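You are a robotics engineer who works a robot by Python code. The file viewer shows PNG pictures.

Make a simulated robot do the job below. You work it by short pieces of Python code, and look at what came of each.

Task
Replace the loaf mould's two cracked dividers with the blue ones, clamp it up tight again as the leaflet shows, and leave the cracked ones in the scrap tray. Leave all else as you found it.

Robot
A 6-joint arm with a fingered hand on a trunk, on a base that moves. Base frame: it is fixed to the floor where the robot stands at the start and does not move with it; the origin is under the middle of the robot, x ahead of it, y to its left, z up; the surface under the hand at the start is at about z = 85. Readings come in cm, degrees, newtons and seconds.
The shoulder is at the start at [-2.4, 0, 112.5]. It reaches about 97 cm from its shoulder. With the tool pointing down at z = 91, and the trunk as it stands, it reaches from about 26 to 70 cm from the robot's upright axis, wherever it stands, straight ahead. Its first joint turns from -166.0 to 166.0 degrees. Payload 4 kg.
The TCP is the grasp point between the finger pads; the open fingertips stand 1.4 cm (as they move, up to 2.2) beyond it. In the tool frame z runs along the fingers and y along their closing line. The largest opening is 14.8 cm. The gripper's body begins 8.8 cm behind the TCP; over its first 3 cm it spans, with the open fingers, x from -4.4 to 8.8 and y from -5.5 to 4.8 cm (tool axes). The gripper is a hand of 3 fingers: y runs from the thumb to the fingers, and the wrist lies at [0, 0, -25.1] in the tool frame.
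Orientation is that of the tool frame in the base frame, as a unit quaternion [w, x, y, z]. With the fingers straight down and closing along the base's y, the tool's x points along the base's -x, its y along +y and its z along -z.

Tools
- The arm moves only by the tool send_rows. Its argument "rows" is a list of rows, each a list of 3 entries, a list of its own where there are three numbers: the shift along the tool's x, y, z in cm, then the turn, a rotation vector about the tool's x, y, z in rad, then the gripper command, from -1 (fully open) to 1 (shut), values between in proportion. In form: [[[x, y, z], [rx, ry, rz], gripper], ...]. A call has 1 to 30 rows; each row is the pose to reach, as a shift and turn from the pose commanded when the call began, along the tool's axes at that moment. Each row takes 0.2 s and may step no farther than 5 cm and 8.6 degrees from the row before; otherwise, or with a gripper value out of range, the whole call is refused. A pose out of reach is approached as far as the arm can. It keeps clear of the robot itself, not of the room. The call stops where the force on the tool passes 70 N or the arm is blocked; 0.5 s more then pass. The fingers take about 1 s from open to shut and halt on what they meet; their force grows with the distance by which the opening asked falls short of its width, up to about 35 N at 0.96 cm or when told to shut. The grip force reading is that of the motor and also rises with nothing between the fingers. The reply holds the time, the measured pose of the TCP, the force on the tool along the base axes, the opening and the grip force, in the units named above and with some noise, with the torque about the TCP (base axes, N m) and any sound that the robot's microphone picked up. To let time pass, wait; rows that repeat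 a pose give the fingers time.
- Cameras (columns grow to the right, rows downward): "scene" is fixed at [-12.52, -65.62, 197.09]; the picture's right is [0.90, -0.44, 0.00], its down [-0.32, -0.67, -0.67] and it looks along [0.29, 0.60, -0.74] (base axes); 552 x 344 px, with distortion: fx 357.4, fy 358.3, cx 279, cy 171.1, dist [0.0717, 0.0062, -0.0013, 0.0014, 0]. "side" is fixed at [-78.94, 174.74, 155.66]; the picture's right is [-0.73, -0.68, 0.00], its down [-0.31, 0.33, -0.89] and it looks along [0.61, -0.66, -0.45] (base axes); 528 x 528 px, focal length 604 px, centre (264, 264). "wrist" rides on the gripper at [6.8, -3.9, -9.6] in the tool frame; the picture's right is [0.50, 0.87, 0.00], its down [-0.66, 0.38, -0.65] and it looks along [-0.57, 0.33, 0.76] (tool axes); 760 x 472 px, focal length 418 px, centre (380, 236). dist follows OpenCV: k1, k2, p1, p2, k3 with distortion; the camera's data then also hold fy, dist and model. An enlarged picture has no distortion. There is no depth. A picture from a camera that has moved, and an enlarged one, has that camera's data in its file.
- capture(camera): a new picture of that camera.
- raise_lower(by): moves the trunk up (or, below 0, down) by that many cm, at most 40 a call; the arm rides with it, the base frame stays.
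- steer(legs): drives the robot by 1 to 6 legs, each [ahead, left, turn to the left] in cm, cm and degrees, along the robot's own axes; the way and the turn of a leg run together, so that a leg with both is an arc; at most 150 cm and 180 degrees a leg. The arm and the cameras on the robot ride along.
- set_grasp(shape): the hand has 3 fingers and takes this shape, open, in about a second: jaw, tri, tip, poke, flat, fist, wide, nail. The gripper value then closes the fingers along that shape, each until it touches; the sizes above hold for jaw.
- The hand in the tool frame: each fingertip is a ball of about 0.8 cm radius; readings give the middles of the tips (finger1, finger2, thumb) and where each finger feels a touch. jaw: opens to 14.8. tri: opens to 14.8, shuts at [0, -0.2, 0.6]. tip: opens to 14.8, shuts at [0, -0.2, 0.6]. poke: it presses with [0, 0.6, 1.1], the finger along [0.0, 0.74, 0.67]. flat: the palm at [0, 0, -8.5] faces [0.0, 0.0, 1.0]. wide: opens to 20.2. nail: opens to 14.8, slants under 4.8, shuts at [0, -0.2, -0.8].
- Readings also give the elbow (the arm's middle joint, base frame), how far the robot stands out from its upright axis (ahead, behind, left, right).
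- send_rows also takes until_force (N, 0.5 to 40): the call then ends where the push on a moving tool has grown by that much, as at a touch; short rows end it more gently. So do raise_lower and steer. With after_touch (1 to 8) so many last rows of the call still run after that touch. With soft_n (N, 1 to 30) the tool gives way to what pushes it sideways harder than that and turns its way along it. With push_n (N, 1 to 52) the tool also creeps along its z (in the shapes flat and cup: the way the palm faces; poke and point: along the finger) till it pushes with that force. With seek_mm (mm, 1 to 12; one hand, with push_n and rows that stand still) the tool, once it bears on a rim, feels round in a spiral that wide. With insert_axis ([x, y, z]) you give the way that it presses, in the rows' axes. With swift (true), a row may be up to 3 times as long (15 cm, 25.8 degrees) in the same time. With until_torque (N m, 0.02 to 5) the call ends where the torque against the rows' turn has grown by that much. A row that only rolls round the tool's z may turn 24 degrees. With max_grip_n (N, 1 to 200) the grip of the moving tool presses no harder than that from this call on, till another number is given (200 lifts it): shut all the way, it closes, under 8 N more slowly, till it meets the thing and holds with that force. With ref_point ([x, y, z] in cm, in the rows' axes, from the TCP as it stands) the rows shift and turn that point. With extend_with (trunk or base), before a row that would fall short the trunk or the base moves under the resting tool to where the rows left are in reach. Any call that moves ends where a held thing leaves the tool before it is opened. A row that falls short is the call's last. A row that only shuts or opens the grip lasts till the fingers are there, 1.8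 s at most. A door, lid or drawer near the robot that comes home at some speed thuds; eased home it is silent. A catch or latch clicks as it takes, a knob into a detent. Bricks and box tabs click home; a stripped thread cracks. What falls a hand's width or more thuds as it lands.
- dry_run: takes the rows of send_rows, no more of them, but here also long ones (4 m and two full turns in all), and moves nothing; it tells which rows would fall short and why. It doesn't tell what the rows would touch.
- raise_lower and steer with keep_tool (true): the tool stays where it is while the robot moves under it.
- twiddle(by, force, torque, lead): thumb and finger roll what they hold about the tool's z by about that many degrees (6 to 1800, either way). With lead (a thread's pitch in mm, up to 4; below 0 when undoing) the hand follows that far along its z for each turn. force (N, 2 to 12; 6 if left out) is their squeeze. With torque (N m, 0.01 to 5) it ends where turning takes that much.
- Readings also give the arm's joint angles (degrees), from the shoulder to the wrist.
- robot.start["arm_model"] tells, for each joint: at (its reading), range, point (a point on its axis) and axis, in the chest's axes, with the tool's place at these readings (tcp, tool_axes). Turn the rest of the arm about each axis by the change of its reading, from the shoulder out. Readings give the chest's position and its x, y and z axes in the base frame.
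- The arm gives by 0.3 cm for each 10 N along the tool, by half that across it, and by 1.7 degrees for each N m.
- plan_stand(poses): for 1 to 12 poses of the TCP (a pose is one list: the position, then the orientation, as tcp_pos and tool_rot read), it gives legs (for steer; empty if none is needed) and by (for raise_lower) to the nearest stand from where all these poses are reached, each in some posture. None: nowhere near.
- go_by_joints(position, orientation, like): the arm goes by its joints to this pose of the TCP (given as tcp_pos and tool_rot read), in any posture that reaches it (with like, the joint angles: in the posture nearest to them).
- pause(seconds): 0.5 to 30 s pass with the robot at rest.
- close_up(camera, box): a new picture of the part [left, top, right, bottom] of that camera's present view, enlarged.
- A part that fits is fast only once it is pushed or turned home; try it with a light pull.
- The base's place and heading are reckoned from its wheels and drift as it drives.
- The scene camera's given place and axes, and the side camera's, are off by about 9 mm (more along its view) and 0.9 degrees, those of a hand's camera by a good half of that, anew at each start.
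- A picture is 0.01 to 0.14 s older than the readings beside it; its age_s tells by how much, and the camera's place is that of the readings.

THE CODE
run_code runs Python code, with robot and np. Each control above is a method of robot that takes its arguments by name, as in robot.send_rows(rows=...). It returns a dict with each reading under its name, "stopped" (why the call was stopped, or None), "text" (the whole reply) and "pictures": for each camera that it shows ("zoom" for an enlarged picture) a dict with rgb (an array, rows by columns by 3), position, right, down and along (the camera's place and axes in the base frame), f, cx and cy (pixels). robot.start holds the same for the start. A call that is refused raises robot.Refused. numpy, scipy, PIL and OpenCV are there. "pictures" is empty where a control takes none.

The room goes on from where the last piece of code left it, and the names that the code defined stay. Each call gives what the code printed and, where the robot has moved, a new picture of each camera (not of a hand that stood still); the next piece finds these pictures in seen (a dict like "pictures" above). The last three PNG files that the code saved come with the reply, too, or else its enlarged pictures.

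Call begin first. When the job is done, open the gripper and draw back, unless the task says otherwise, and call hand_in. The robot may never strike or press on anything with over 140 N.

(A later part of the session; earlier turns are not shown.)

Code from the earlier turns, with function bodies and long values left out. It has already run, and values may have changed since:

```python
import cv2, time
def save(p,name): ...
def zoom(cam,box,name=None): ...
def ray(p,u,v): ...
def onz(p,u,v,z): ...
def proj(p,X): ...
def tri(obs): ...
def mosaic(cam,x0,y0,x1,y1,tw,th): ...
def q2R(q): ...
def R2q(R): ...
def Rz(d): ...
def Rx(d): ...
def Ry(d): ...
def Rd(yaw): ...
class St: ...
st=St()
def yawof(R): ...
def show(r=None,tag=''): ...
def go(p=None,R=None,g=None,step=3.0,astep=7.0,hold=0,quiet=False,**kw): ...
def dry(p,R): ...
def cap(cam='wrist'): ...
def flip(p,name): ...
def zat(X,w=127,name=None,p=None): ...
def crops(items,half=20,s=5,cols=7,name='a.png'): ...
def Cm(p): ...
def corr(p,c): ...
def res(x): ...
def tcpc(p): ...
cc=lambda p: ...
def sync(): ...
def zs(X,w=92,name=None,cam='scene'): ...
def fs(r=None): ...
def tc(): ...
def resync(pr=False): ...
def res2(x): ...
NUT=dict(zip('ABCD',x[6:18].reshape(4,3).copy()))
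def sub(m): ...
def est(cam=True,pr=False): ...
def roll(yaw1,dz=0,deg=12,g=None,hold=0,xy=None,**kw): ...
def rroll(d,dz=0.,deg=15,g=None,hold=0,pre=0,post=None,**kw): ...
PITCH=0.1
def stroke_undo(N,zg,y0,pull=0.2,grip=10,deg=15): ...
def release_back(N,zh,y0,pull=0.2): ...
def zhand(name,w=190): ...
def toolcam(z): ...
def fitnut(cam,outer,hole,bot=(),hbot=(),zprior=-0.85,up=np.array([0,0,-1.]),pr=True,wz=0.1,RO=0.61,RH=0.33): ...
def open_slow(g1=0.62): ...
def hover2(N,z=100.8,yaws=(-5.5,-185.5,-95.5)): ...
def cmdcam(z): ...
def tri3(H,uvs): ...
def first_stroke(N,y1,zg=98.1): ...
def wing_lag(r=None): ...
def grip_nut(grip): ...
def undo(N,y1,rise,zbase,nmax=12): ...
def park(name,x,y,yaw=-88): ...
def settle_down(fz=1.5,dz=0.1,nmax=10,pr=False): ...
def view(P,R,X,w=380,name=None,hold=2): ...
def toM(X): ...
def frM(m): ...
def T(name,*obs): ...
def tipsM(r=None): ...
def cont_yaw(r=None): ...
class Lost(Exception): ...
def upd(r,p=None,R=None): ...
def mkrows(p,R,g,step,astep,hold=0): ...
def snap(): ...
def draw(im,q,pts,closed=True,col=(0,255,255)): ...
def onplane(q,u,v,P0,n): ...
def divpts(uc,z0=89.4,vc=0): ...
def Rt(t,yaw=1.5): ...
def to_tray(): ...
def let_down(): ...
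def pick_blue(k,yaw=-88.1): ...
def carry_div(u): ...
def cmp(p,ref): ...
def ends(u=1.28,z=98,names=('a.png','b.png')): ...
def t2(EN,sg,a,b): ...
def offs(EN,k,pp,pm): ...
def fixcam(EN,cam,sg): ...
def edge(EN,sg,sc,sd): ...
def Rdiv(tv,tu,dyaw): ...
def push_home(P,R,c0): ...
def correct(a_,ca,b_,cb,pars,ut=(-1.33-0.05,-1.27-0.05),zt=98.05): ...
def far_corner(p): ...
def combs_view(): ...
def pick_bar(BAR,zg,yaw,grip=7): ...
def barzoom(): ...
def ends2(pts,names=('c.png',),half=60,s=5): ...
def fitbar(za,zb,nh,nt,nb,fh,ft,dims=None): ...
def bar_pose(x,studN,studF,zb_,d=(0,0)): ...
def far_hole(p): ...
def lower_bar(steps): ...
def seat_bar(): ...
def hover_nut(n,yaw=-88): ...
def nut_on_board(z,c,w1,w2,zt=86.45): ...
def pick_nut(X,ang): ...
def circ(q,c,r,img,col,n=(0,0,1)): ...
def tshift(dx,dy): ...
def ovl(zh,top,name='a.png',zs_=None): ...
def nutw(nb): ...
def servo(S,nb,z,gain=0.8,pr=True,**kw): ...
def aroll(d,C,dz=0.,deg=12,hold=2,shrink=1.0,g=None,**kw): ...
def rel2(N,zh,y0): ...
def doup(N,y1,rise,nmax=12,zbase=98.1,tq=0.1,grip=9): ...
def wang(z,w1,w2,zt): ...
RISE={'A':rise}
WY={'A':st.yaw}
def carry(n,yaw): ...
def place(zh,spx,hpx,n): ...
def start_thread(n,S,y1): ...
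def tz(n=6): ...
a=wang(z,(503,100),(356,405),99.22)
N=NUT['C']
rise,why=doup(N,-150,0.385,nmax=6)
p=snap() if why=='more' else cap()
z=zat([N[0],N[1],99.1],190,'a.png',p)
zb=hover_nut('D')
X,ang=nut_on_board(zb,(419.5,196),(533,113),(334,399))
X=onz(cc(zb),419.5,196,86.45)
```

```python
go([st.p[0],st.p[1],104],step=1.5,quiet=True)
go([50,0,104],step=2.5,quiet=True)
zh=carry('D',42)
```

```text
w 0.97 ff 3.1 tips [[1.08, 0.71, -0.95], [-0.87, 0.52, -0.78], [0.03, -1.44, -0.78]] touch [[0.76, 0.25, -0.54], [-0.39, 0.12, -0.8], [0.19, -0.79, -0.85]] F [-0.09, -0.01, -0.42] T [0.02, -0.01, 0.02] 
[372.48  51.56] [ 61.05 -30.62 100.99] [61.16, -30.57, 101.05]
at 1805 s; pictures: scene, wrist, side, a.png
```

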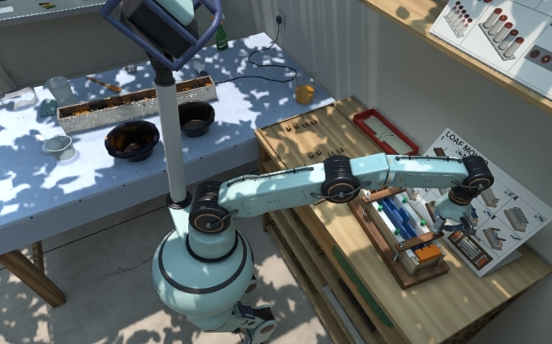

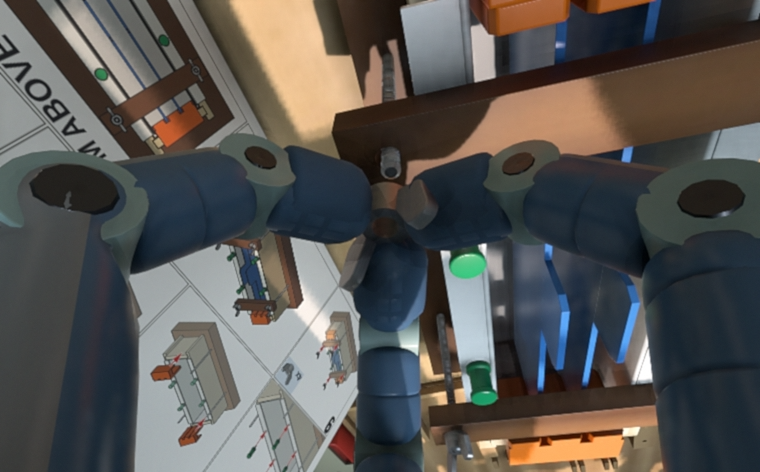

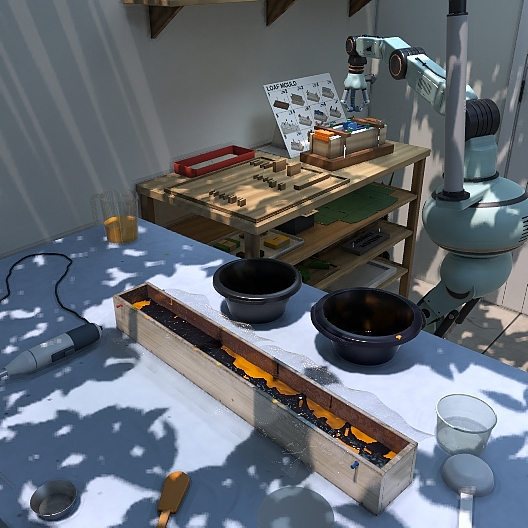

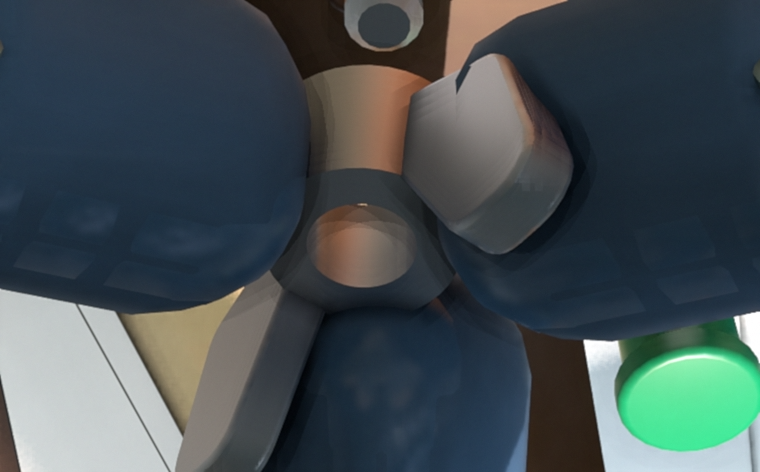

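```python
S=onz(cc(zh),384,25,99.02);nb=onz(toolcam(zh),361,246,-0.8);nb[2]=0;print(S,nb,NUT['D'],tcpc(zh)[0],tcpc(zh)[1][:,2])
S1=S.copy()
P=(S+NUT['D'])/2-st.R@nb
go([P[0],P[1],100.7],step=0.3,hold=3,quiet=True);print(st.p,st.last['tcp_pos'])
zh=zhand('a.png');print(proj(cc(zh),S),proj(cc(zh),[NUT['D'][0],NUT['D'][1],99.02]),tcpc(zh)[0],tcpc(zh)[1][:,2])
```

```text
[ 60.89 -30.81  99.02] [ 0.16 -0.17  0.  ] [ 61.04 -30.62  98.87] [ 61.06 -30.66 100.82] [-0.  0. -1.]
[ 60.97 -30.48 100.7 ] [61.05, -30.33, 100.63]
[398.43  26.97] [386.47  54.2 ] [ 61.2  -30.54 100.53] [-0.  0. -1.]
at 1806 s; pictures: scene, wrist, side, a.png
```

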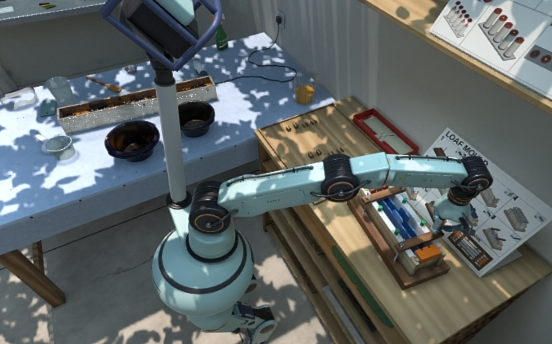

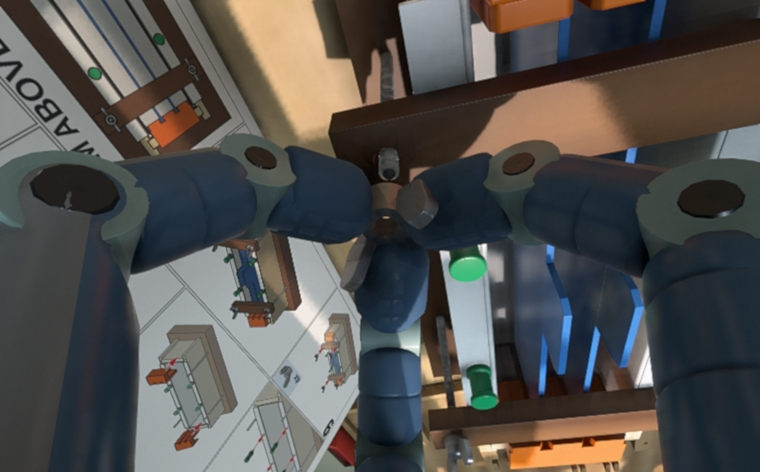

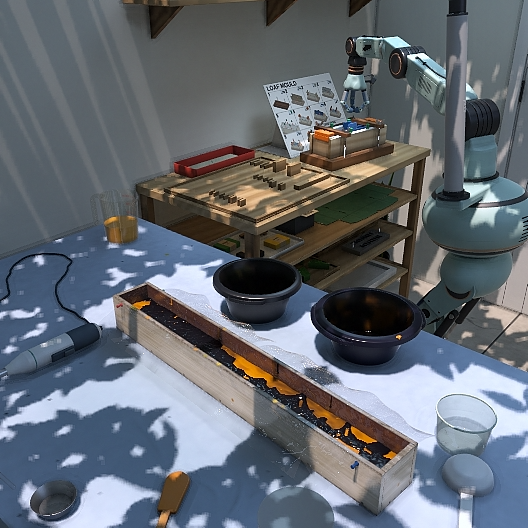

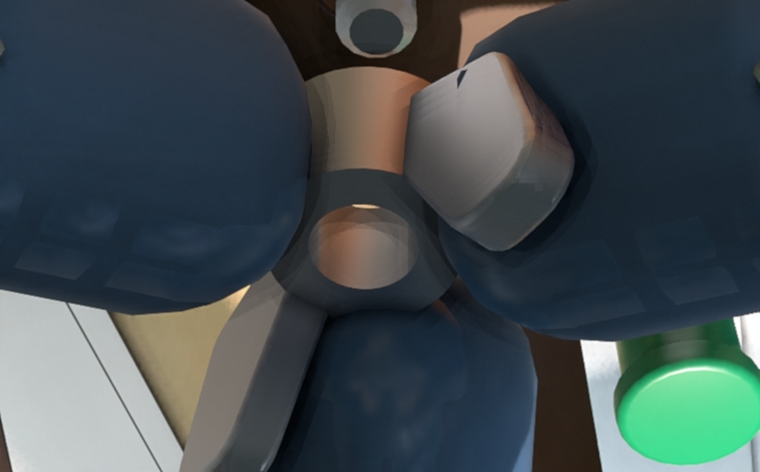

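```python
q=toolcam(zh)
def stud_cmd(px,P,R): 
    s=onz(q,*px,P[2]-99.02);return P+R@s
print(stud_cmd((384,25),np.array([61.05,-30.62,100.99]),st.R),stud_cmd((376.5,31),st.p,st.R),onz(cc(zh),376.5,31,99.02))
def find_stud(zh,guess):
    g=cv2.cvtColor(zh['rgb'],cv2.COLOR_RGB2GRAY).astype(np.float32)
    t=TPL;res=cv2.matchTemplate(g[:130,300:460],t,cv2.TM_CCOEFF_NORMED);_,m,_,l=cv2.minMaxLoc(res);return np.array([l[0]+300+TO[0],l[1]+TO[1]]),m
g=cv2.cvtColor(zh['rgb'],cv2.COLOR_RGB2GRAY).astype(np.float32);TPL=g[12:60,340:414].copy();TO=(376.5-340,31-12)
obs=[]
for dz,dx in [(0.15,0),(-0.1,0.05),(0.1,-0.05),(-0.1,0),(0.05,0),(-0.1,0)]:
    go(st.p+[dx,0,dz],hold=2,quiet=True);z_=zhand(None);px,m=find_stud(z_,None)
    a=stud_cmd(px,st.p,st.R);b=onz(cc(z_),*px,99.02);c=stud_cmd(px,np.array(st.last['tcp_pos']),q2R(st.last['tool_rot']))
    obs.append((a,b,c));print(px,round(m,2),a,b,c)
print(np.mean(obs,0),np.std(obs,0))
```

```text
[ 60.91 -30.67  99.02] [ 60.85 -30.68  99.02] [ 61.05 -30.83  99.02]
[385.5  29. ] 0.98 [ 60.8  -30.59  99.02] [ 60.86 -30.81  99.02] [ 61.01 -30.73  99.02]
[386.5  36. ] 0.98 [ 60.85 -30.59  99.02] [ 60.95 -30.76  99.02] [ 61.01 -30.56  99.02]
[386.5  36. ] 0.99 [ 60.81 -30.52  99.02] [ 60.95 -30.76  99.02] [ 61.01 -30.56  99.02]
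[380.5  34. ] 0.99 [ 60.83 -30.62  99.02] [ 60.92 -30.67  99.02] [ 61.01 -30.67  99.02]
[379.5  33. ] 0.99 [ 60.85 -30.6   99.02] [ 60.92 -30.67  99.02] [ 61.   -30.67  99.02]
[379.5  41. ] 0.84 [ 60.85 -30.59  99.02] [ 60.87 -30.59  99.02] [ 61.06 -30.62  99.02]
[[ 60.83 -30.58  99.02]
 [ 60.91 -30.71  99.02]
 [ 61.02 -30.64  99.02]] [[0.02 0.03 0.  ]
 [0.04 0.08 0.  ]
 [0.02 0.06 0.  ]]
at 1811 s; pictures: scene, wrist, side, 1826_zoom.png, 1828_zoom.png, 1830_zoom.png
```

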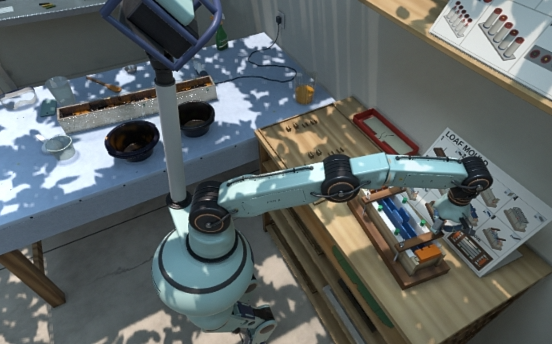

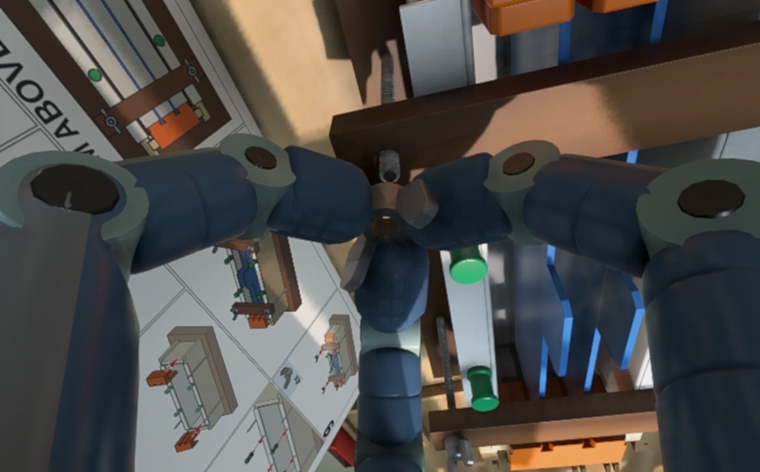

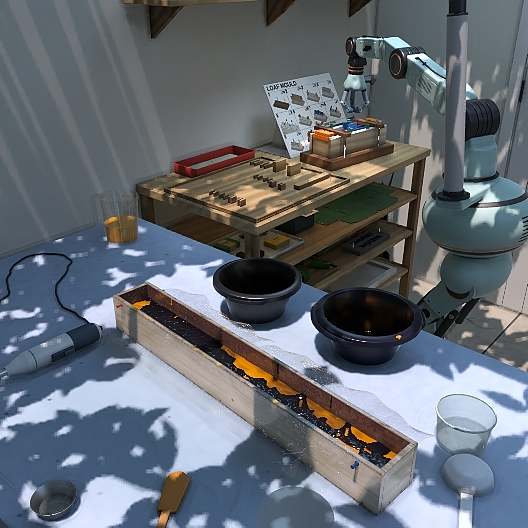

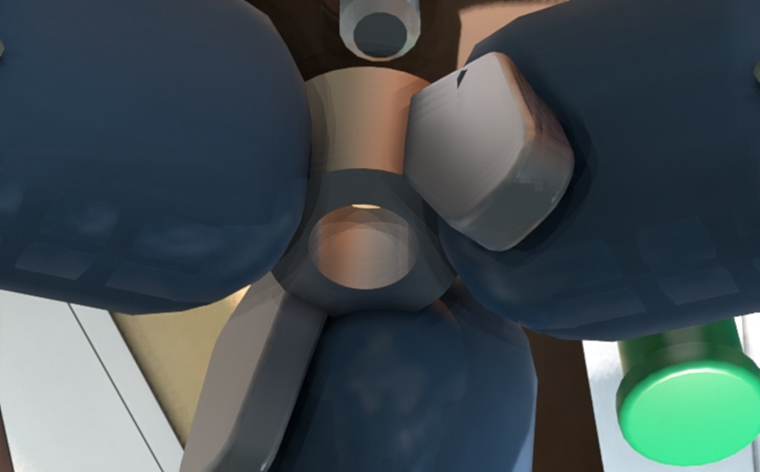

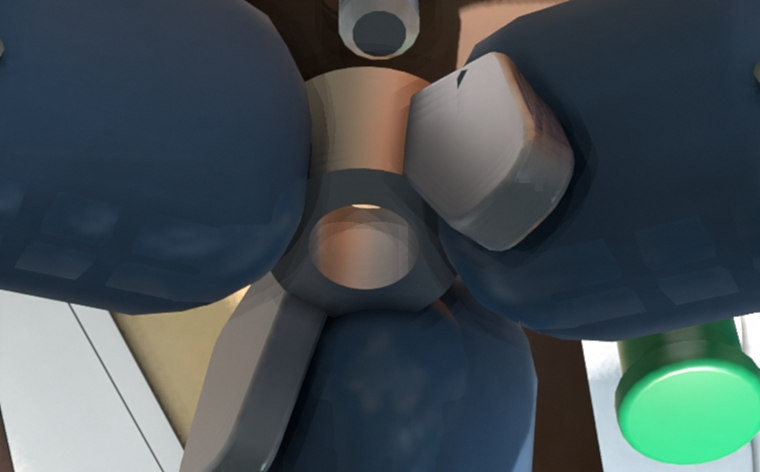

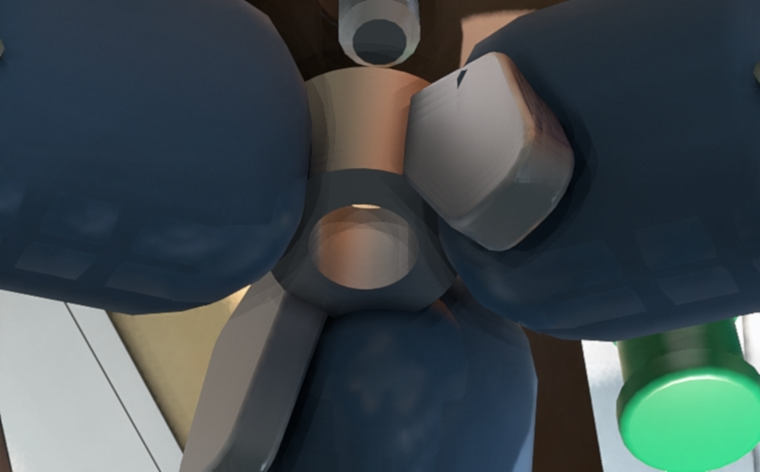

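```python
SD=np.array([60.85,-30.62,99.02]);nb=onz(q,363,247,-0.8);nb[2]=0
P=SD-st.R@nb
go([P[0],P[1],100.5],step=0.3,hold=2,quiet=True)
zh=zhand(None);ovl(zh,[nb[0],nb[1],-0.8],'b.png')
go([P[0],P[1],99.3],step=0.3,hold=2,quiet=True)
for z_ in np.arange(99.18,98.25,-0.08):
    r=go([P[0],P[1],z_],hold=3,quiet=True)
    print('z %.2f'%z_,'meas',r['tcp_pos'],'F',r['mean force'],'w',r['grip_width'])
    if r['mean force'][2]>1.2: break
zh=zhand('a.png')
```

```text
z 99.18 meas [60.99, -30.46, 99.03] F [-0.1, -0.17, 0.06] w 1.0
z 99.10 meas [60.88, -30.44, 99.05] F [-0.14, -0.14, -0.35] w 1.0
z 99.02 meas [60.97, -30.2, 99.11] F [0.26, 0.01, -0.11] w 1.0
z 98.94 meas [60.98, -30.26, 98.98] F [0.36, -0.04, 0.01] w 1.0
z 98.86 meas [60.98, -30.26, 98.99] F [0.33, 0.0, -0.14] w 1.0
z 98.78 meas [60.98, -30.33, 98.75] F [0.0, 0.1, 0.09] w 1.0
z 98.70 meas [60.98, -30.33, 98.75] F [0.02, -0.24, 0.05] w 1.0
z 98.62 meas [60.97, -30.31, 98.61] F [1.7, -0.78, 0.69] w 1.01
z 98.54 meas [61.02, -30.41, 98.52] F [1.53, 0.03, -0.56] w 1.0
z 98.46 meas [61.04, -30.41, 98.51] F [0.74, 0.24, -0.34] w 1.0
z 98.38 meas [61.04, -30.41, 98.47] F [0.48, 0.01, 1.93] w 1.05
at 1823 s; pictures: scene, wrist, side, b.png, a.png
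```

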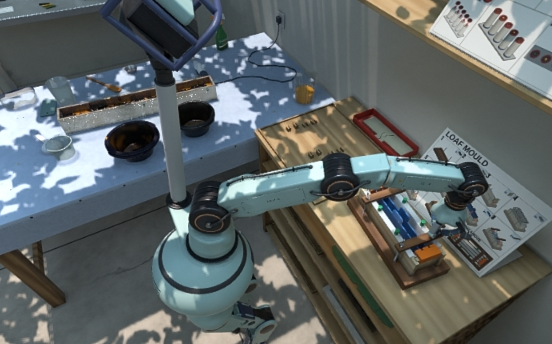

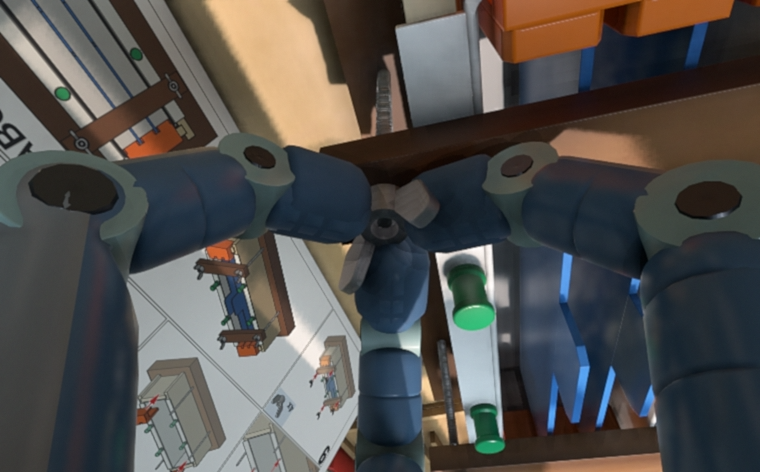

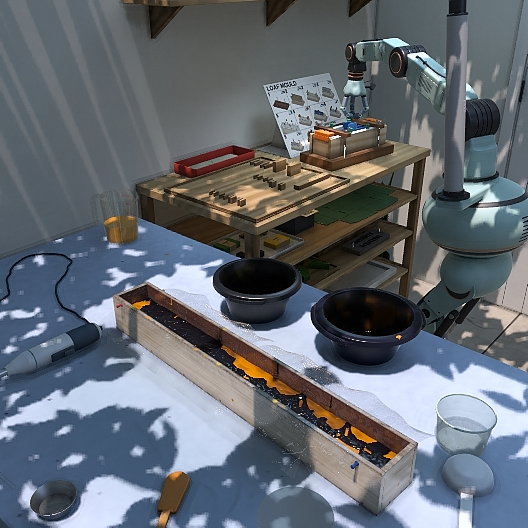

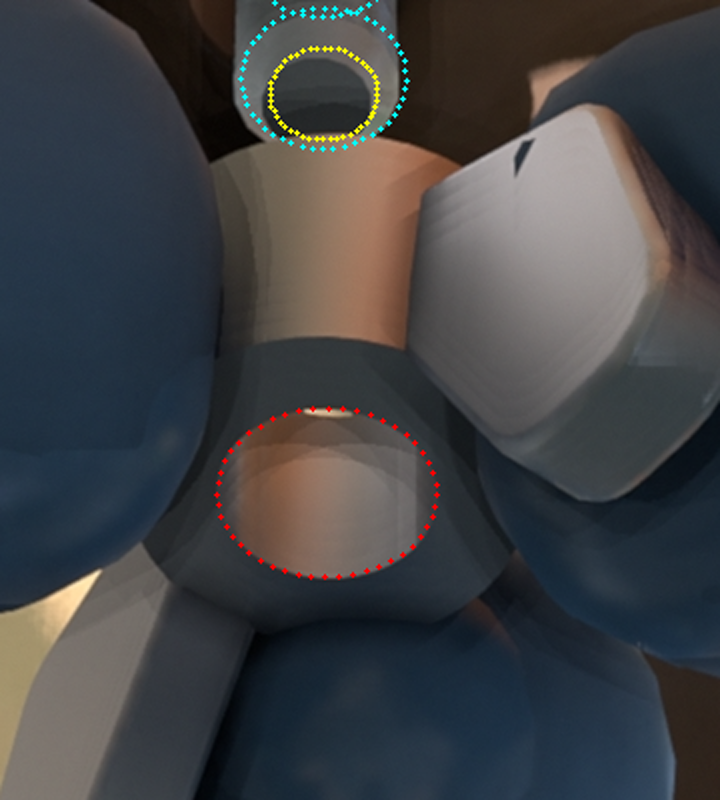

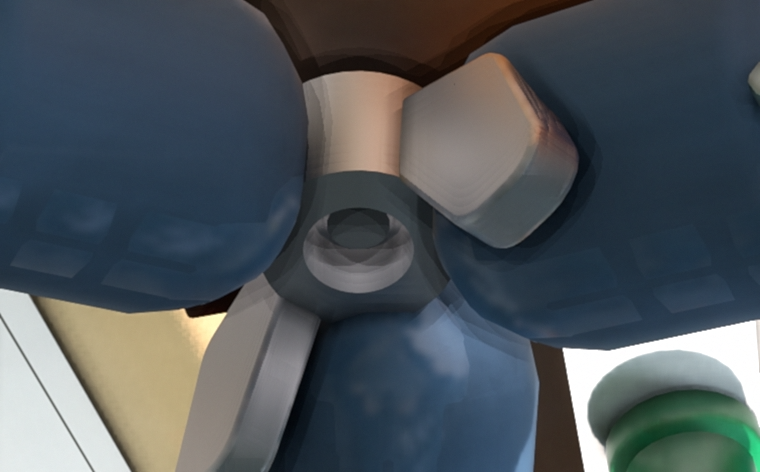

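```python
NUT['D'][:2]=[60.95,-30.62]
ok=start_thread('D',SD,-140);print(ok,wing_lag())
if ok:
    N=NUT['D'];rel2(N,101.0,38)
    p=snap();z=zat([N[0],N[1],99.3],190,'a.png',p);z['cmd']=p['cmd'];print(N,st.last['joints allow a turn about the tool\'s z of'])
```

```text
t 1828.2 p [ 61.14 -30.78  98.25] yaw -140.2 z [-0.008, -0.003, -1.0] F [3.2, -1.3, 1.1] T [0.03, 0.01, 0.05] w 1.07 ff 2.6  
   w 1.07 ff 2.6 tips [[1.08, 0.62, -0.93], [-0.92, 0.83, -0.81], [-0.02, -1.36, -0.96]] touch [[0.5, 0.24, -0.61], [-0.78, 0.21, -0.71], [-0.12, -0.81, -0.85]] F [3.75, -1.55, 0.62] T [0.03, 0.01, 0.05] 
[ 60.91 -30.73  98.42] [61.12, -30.78, 98.3] [4.04, -1.62, -0.19] 1.06
[ 60.91 -30.73  98.54] [61.11, -30.72, 98.37] [3.79, -1.42, -2.37] 1.06
True 5.994092949108469
[ 60.9  -30.62  98.87] [320.0, -10.0]
at 1836 s; pictures: scene, wrist, side, b.png, a.png
```

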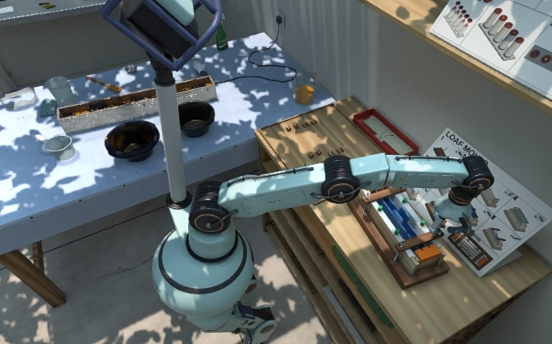

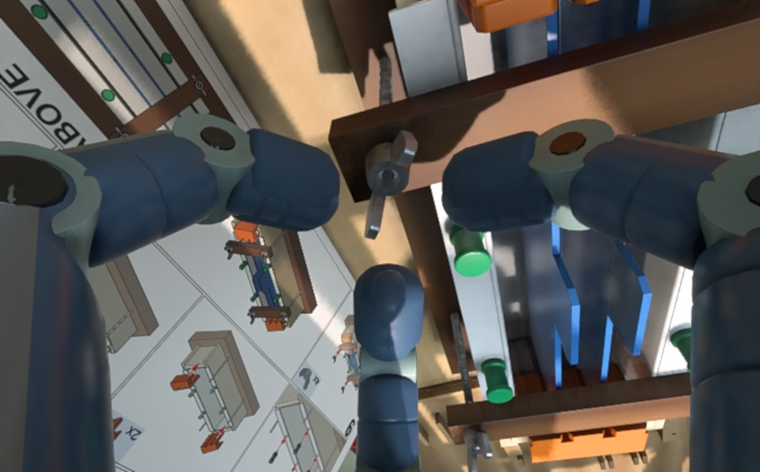

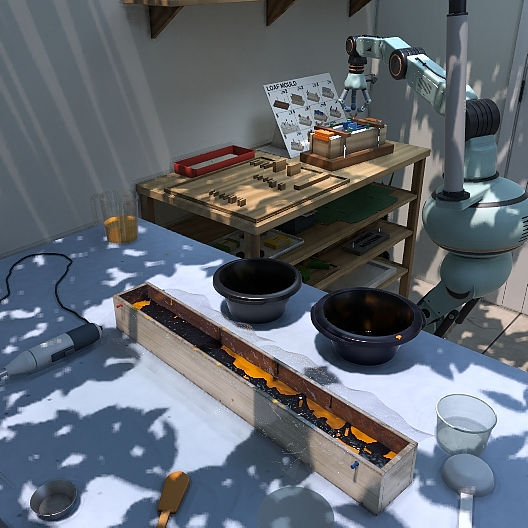

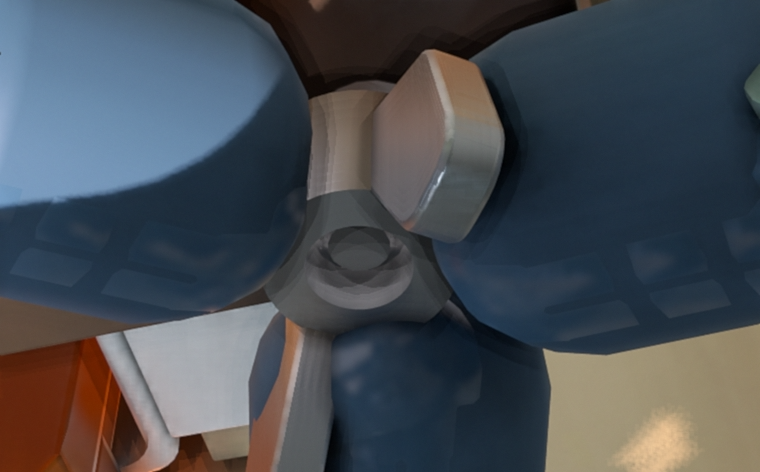

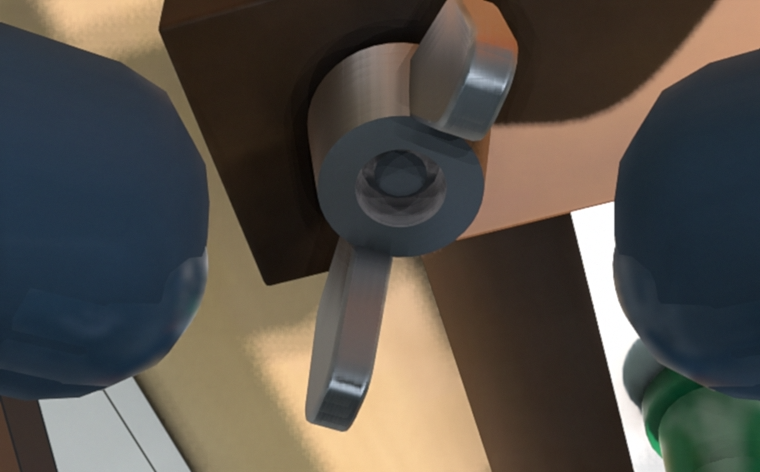

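```python
print(wang(z,(486,100),(341,405),99.22),onz(cc(z),400.5,187,99.24),onz(cmdcam(z),400.5,187,99.24))
NUT['D'][:2]=[60.99,-30.64];N=NUT['D']
rroll(45-st.yaw,hold=1);est()
rise,why=doup(N,-144,0.385,nmax=5);print(rise,why)
RISE['D']=rise;WY['D']=st.yaw
p=snap() if why=='more' else cap();z=zat([N[0],N[1],99.1],190,'a.png',p)
```

```text
-132.17297011089536 [ 60.97 -30.68  99.24] [ 60.9  -30.62  99.24]
rise 0.333 yaw -144.0 w 1.09 F [3.58, -3.29, 0.22] Tz 0.03 w 1.15 lag 3.5 
rise 0.282 yaw -144.0 w 1.11 F [3.94, -1.01, 0.25] Tz 0.03 w 0.96 lag 0.8 
rise 0.231 yaw -144.0 w 1.03 F [5.66, -4.35, 0.04] Tz 0.07 w 0.96 lag 6.3 
rise 0.180 yaw -144.0 w 1.16 F [5.24, -0.66, 1.36] Tz 0.05 w 1.25 lag 7.1 
rise 0.128 yaw -144.0 w 1.15 F [2.63, -1.52, 0.0] Tz 0.0 w 1.11 lag 0.8 
0.12758117934513313 more
at 1896 s; pictures: scene, wrist, side, a.png
```

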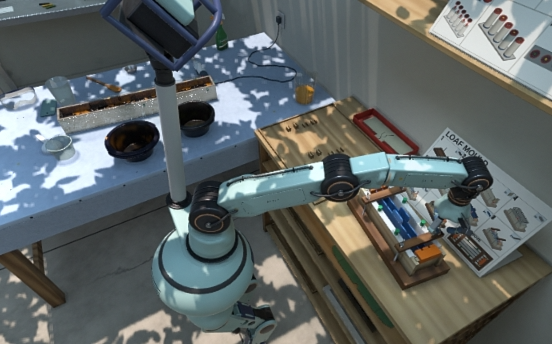

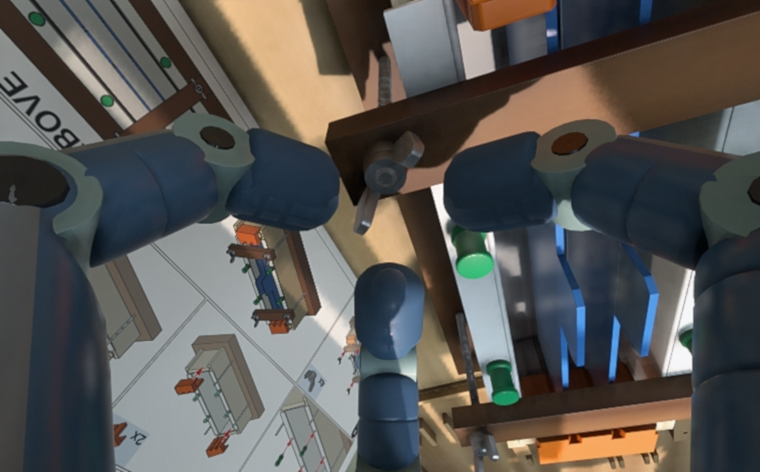

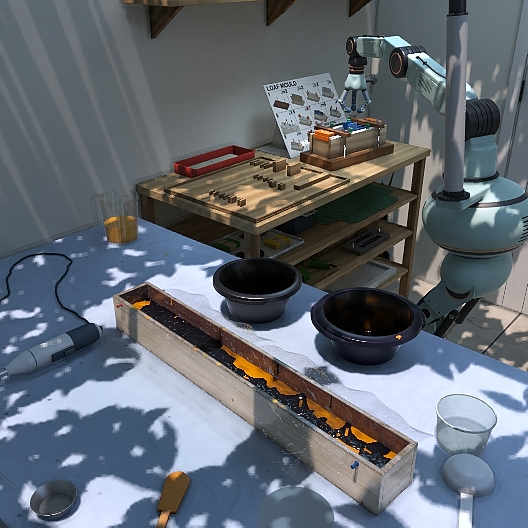

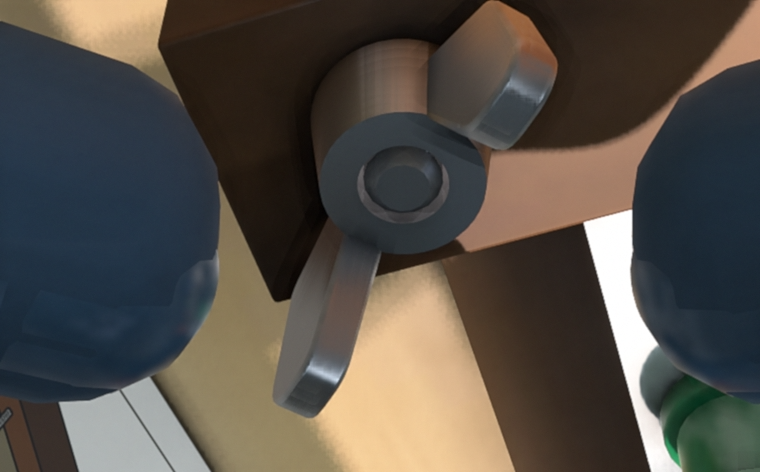

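```python
go([N[0],N[1],106],step=1.5,quiet=True)
go([48,-8,112],step=3,hold=1,quiet=True);est()
zoom('scene',[405,120,552,280],'a.png')
zoom('scene',[340,170,460,290],'b.png')
```

```text
!! proached as far as the arm can: row 4 (row 4: the arm is stretched; short by 0.8 cm and 0.0 degrees)
joints allow a turn about the tool's z of: [320.0, -20.0]
trunk travel left (down, up): [-27.6, 4.1]
robot x, y, heading: [0.11, 0.19, -0.0]
stands out: [66.0, 27.7, 35.0, 40.7]
chest position: [-5.46, 0.07, 113.13]
chest axes: [[0.9914, 0.0, -0.1311], [0.0, 1.0, -0.0001], [0.1311, 0.0001, 0.9914]]
at 1900 s; pictures: scene, wrist, side, a.png, b.png
```

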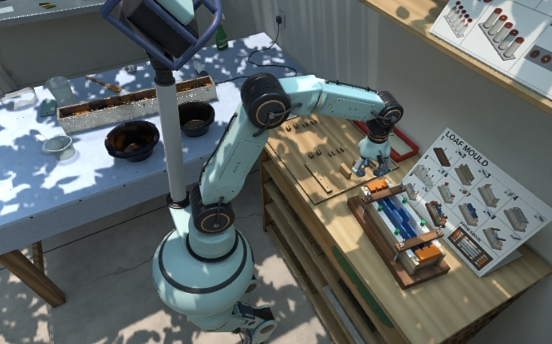

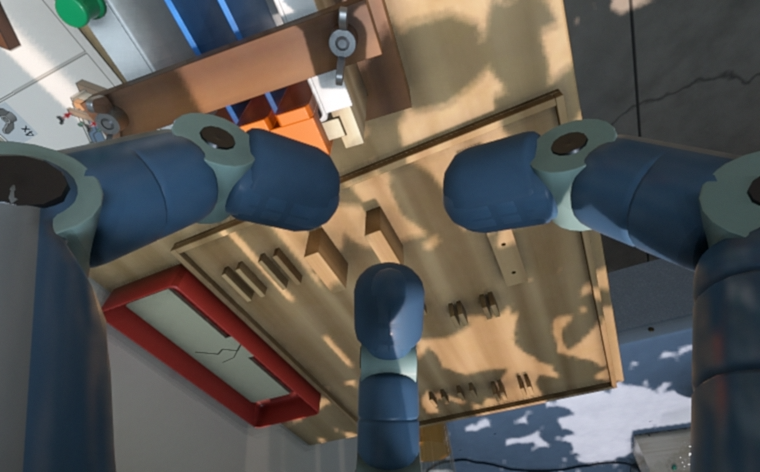

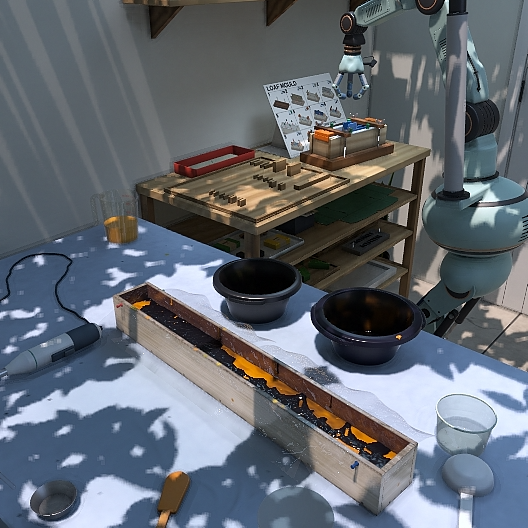

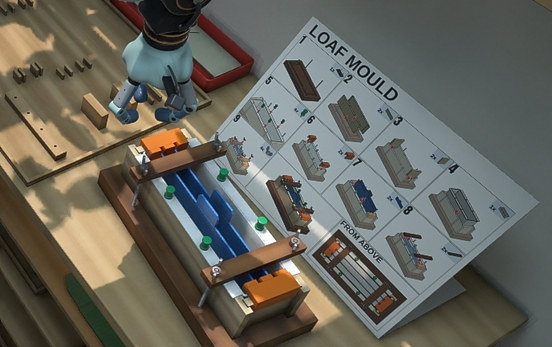

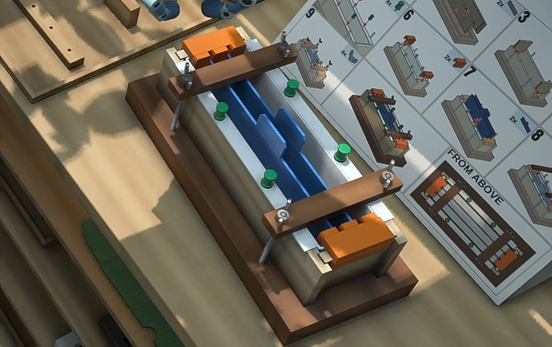

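```python
print(st.p,st.last['tcp_pos'],WY,RISE)
def resync(k=4):
    st.n=0
    for i in range(k):
        go(st.p+[0,0,0.3 if i%2==0 else -0.3],hold=1,quiet=True);est()
resync()
def goto_nut(n):
    N=NUT[n]
    if st.p[2]<103.5: go([st.p[0],st.p[1],103.6],step=1.5,quiet=True)
    go([N[0],N[1],103.6],step=2.5,quiet=True);est()
    rroll(WY[n]-st.yaw,deg=20,hold=1) if abs(WY[n]-st.yaw)>0.5 else None
    est()
    go([N[0],N[1],100.7],Rd(st.yaw),step=1.2,hold=2,quiet=True)
    p=snap();z=zat([N[0],N[1],99.1],190,'a.png',p);z['cmd']=p['cmd'];print(proj(cmdcam(z),[N[0],N[1],98.84+RISE[n]]));return N,z
N,z=goto_nut('A')
```

```text
[ 47.96  -7.98 111.88] [47.74, -7.84, 111.2] {'A': np.float64(62.01459878787057), 'B': np.float64(58.85937224364467), 'C': np.float64(30.0), 'D': np.float64(36.75716886505853)} {'A': np.float64(0.11155320047632572), 'B': np.float64(0.12339381738089178), 'C': np.float64(0.1246519777154845), 'D': np.float64(0.12758117934513313)}
[408.42 177.07]
at 1906 s; pictures: scene, wrist, side, a.png
```

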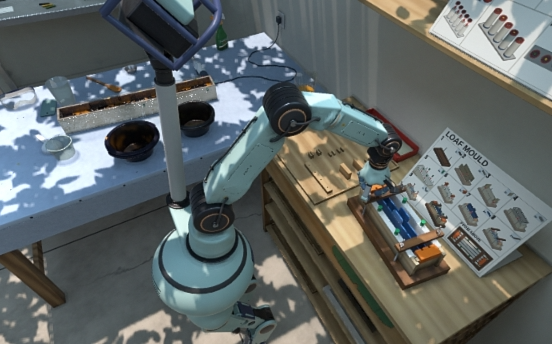

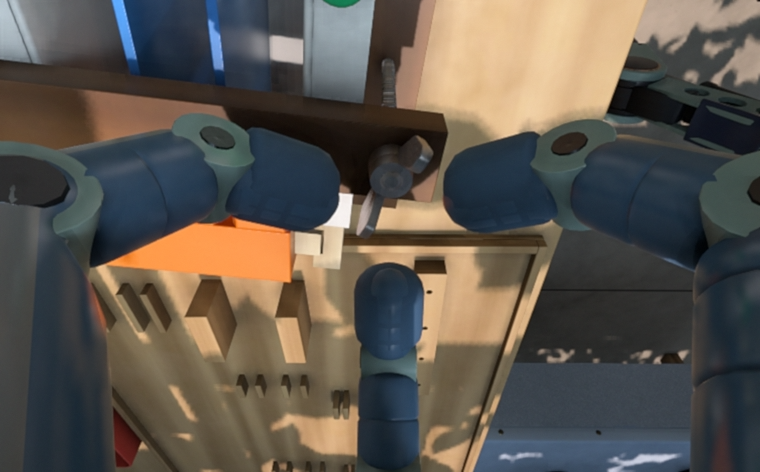

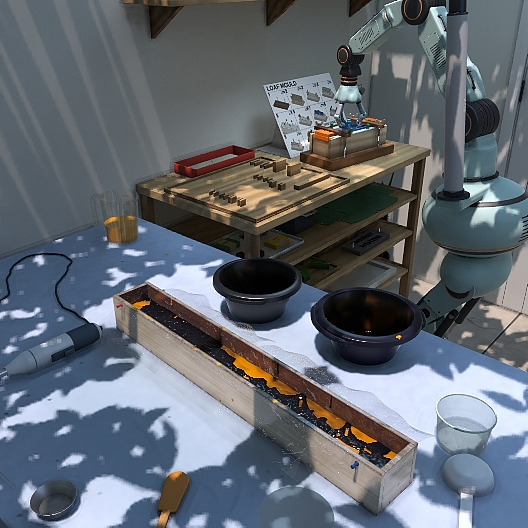

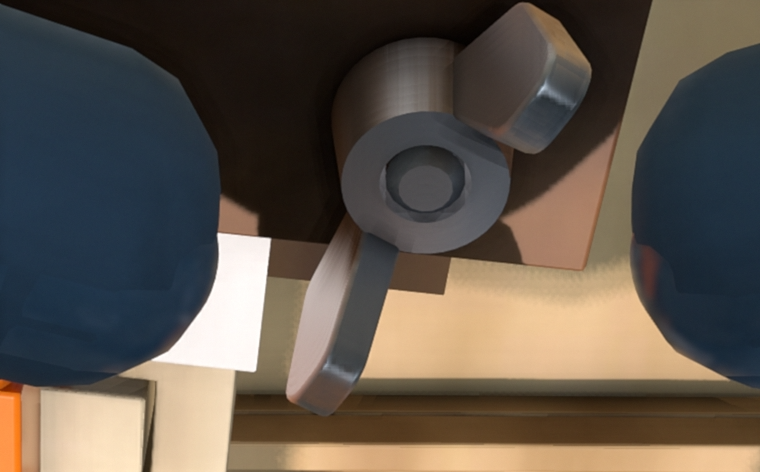

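```python
def down_grip(N,grip=12,zg=98.1):
    r=go([N[0],N[1],zg],Rd(st.yaw),g=0.6,step=1.0,hold=1,quiet=True)
    if r['stopped'] or np.linalg.norm(r['contact_force'])>4: fs();raise RuntimeError('hit')
    est(cam=False);r=grip_nut(grip)
    if not 0.6<r['grip_width']<1.6: fs();raise RuntimeError('grip')
    return r
def steps(n,y1,d=15,lim=0.1):
    log=[]
    while st.yaw>y1+0.5:
        dd=max(-d,y1-st.yaw)
        r=rroll(dd,deg=7.5,hold=1);RISE[n]+=PITCH*dd/360;T=r['torque'][2]
        if T>lim*0.75: T=(T+tz(3)[0]*3)/4
        log.append((round(st.yaw),round(T,3),round(wing_lag(),1)))
        if r['stopped'] or 'sound' in r['text'] or 'crack' in r['text']: print(r['text'])
        if T>lim or r['stopped']: print(log);return True
    print(log);return False
def seat(n,y1,nmax=4,lim=0.1):
    N=NUT[n]
    for k in range(nmax):
        down_grip(N)
        if steps(n,y1,lim=lim): print('torque up; rise',RISE[n],'yaw',st.yaw);fs();return True
        lag=np.clip(wing_lag(),-8,8);print('rise',RISE[n]);fs()
        rel2(N,100.7,y1+180+lag*0.6);WY[n]=st.yaw
    return False
Xh=onz(cmdcam(z),426,182,98.95);print(Xh)
NUT['A'][:2]=(NUT['A'][:2]+Xh[:2])/2
ok=seat('A',-120,nmax=3)
zh=zhand('a.png')
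```

```text
[49.27 -9.41 98.95]
[(47, 0.05, 0.9), (32, 0.04, 9.7), (17, 0.03, 8.5), (2, 0.02, 6.9), (-13, 0.06, 6.9), (-28, 0.05, 6.9), (-43, 0.06, 6.9), (-58, 0.02, 6.9), (-73, 0.02, 6.9), (-88, 0.04, 6.9), (-103, 0.05, 6.9), (-118, 0.06, 6.9), (-120, 0.055, 6.9)]
rise 0.06099358970191724
   w 0.94 ff 12.3 tips [[0.81, 0.54, -0.78], [-1.0, 0.76, -1.03], [-0.04, -1.35, -0.76]] touch [[0.54, 0.27, -0.33], [-0.68, 0.26, -0.39], [-0.19, -0.81, -0.25]] F [4.41, 0.25, 0.61] T [0.01, 0.04, 0.06] 
[(49, 0.02, 8.9), (34, 0.04, 7.6), (19, 0.06, 9.4), (4, 0.05, 9.4), (-11, 0.06, 9.4), (-26, 0.05, 7.2), (-41, 0.04, 7.2), (-56, 0.05, 8.3), (-71, 0.07, 7.4), (-86, 0.07, 7.4), (-101, 0.08, 7.4), (-116, 0.095, 6.1), (-120, 0.04, 2.5)]
rise 0.009838567452473383
   w 0.87 ff 12.1 tips [[0.77, 0.59, -0.71], [-1.08, 0.67, -0.91], [0.03, -1.36, -0.81]] touch [[0.34, 0.32, -0.17], [-0.75, 0.22, -0.41], [-0.16, -0.86, -0.26]] F [3.7, 3.8, 1.5] T [0.02, 0.03, 0.04] 
[(46, 0.075, -0.6), (31, 0.07, 2.8), (16, 0.097, 1.7), (1, 0.122, 7.2)]
torque up; rise -0.006828099214193284 yaw 1.4856676042252275
   w 0.83 ff 12.0 tips [[1.01, 0.45, -0.78], [-0.88, 0.69, -0.77], [-0.01, -1.35, -0.83]] touch [[0.49, 0.21, -0.37], [-0.64, 0.07, -0.24], [-0.13, -0.87, -0.23]] F [1.17, 2.34, -0.58] T [-0.05, 0.02, 0.09]
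at 1954 s; pictures: scene, wrist, side, a.png
```

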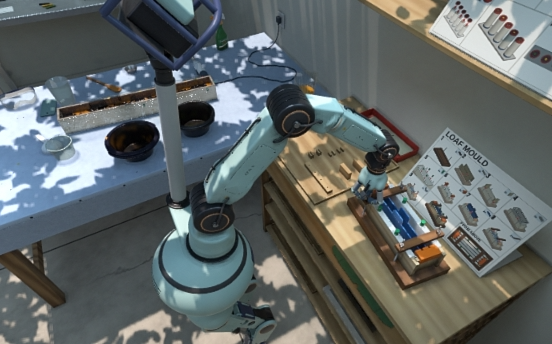

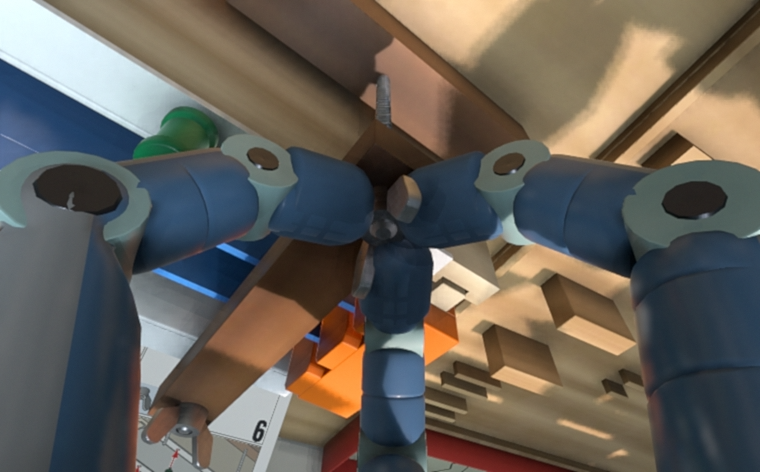

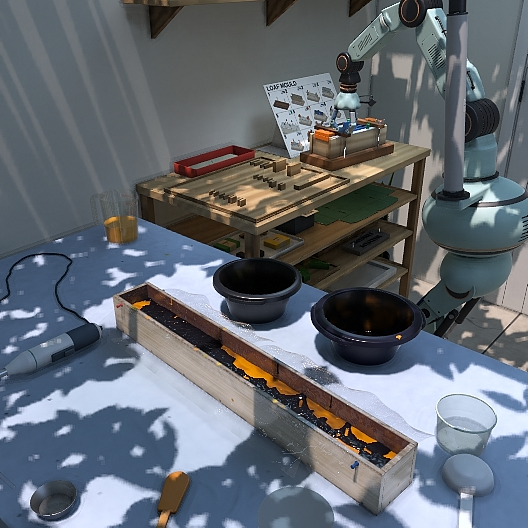

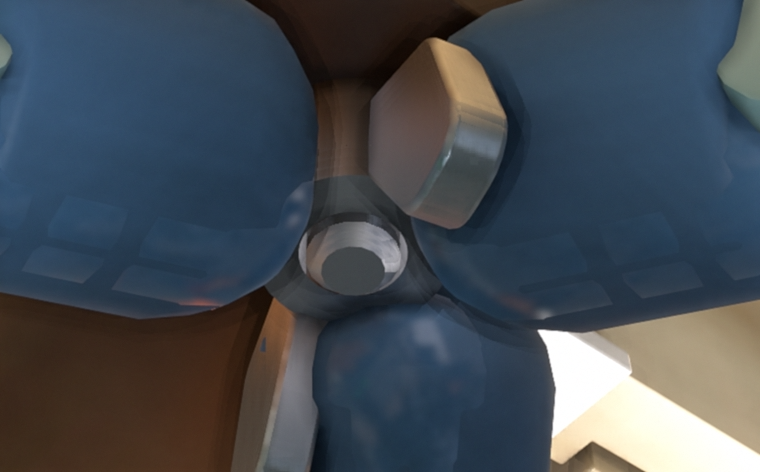

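```python
def leave(n):
    N=NUT[n];lag=np.clip(wing_lag(),-10,10);y=st.yaw+lag
    rroll(4,hold=1)
    go(g=0.6,hold=2,quiet=True)
    go([N[0],N[1],100.7],Rd(st.yaw),step=1.5,quiet=True);est(cam=False)
    rroll(y-st.yaw,hold=2) if abs(y-st.yaw)>0.3 else None
    WY[n]=st.yaw
    p=snap();z=zat([N[0],N[1],99.1],190,'b.png',p);z['cmd']=p['cmd'];return z
zA=leave('A');print(WY)
N,z=goto_nut('B')
```

```text
{'A': np.float64(8.72258963019323), 'B': np.float64(58.85937224364467), 'C': np.float64(30.0), 'D': np.float64(36.75716886505853)}
[407.4  187.17]
at 1963 s; pictures: scene, wrist, side, b.png, a.png
```

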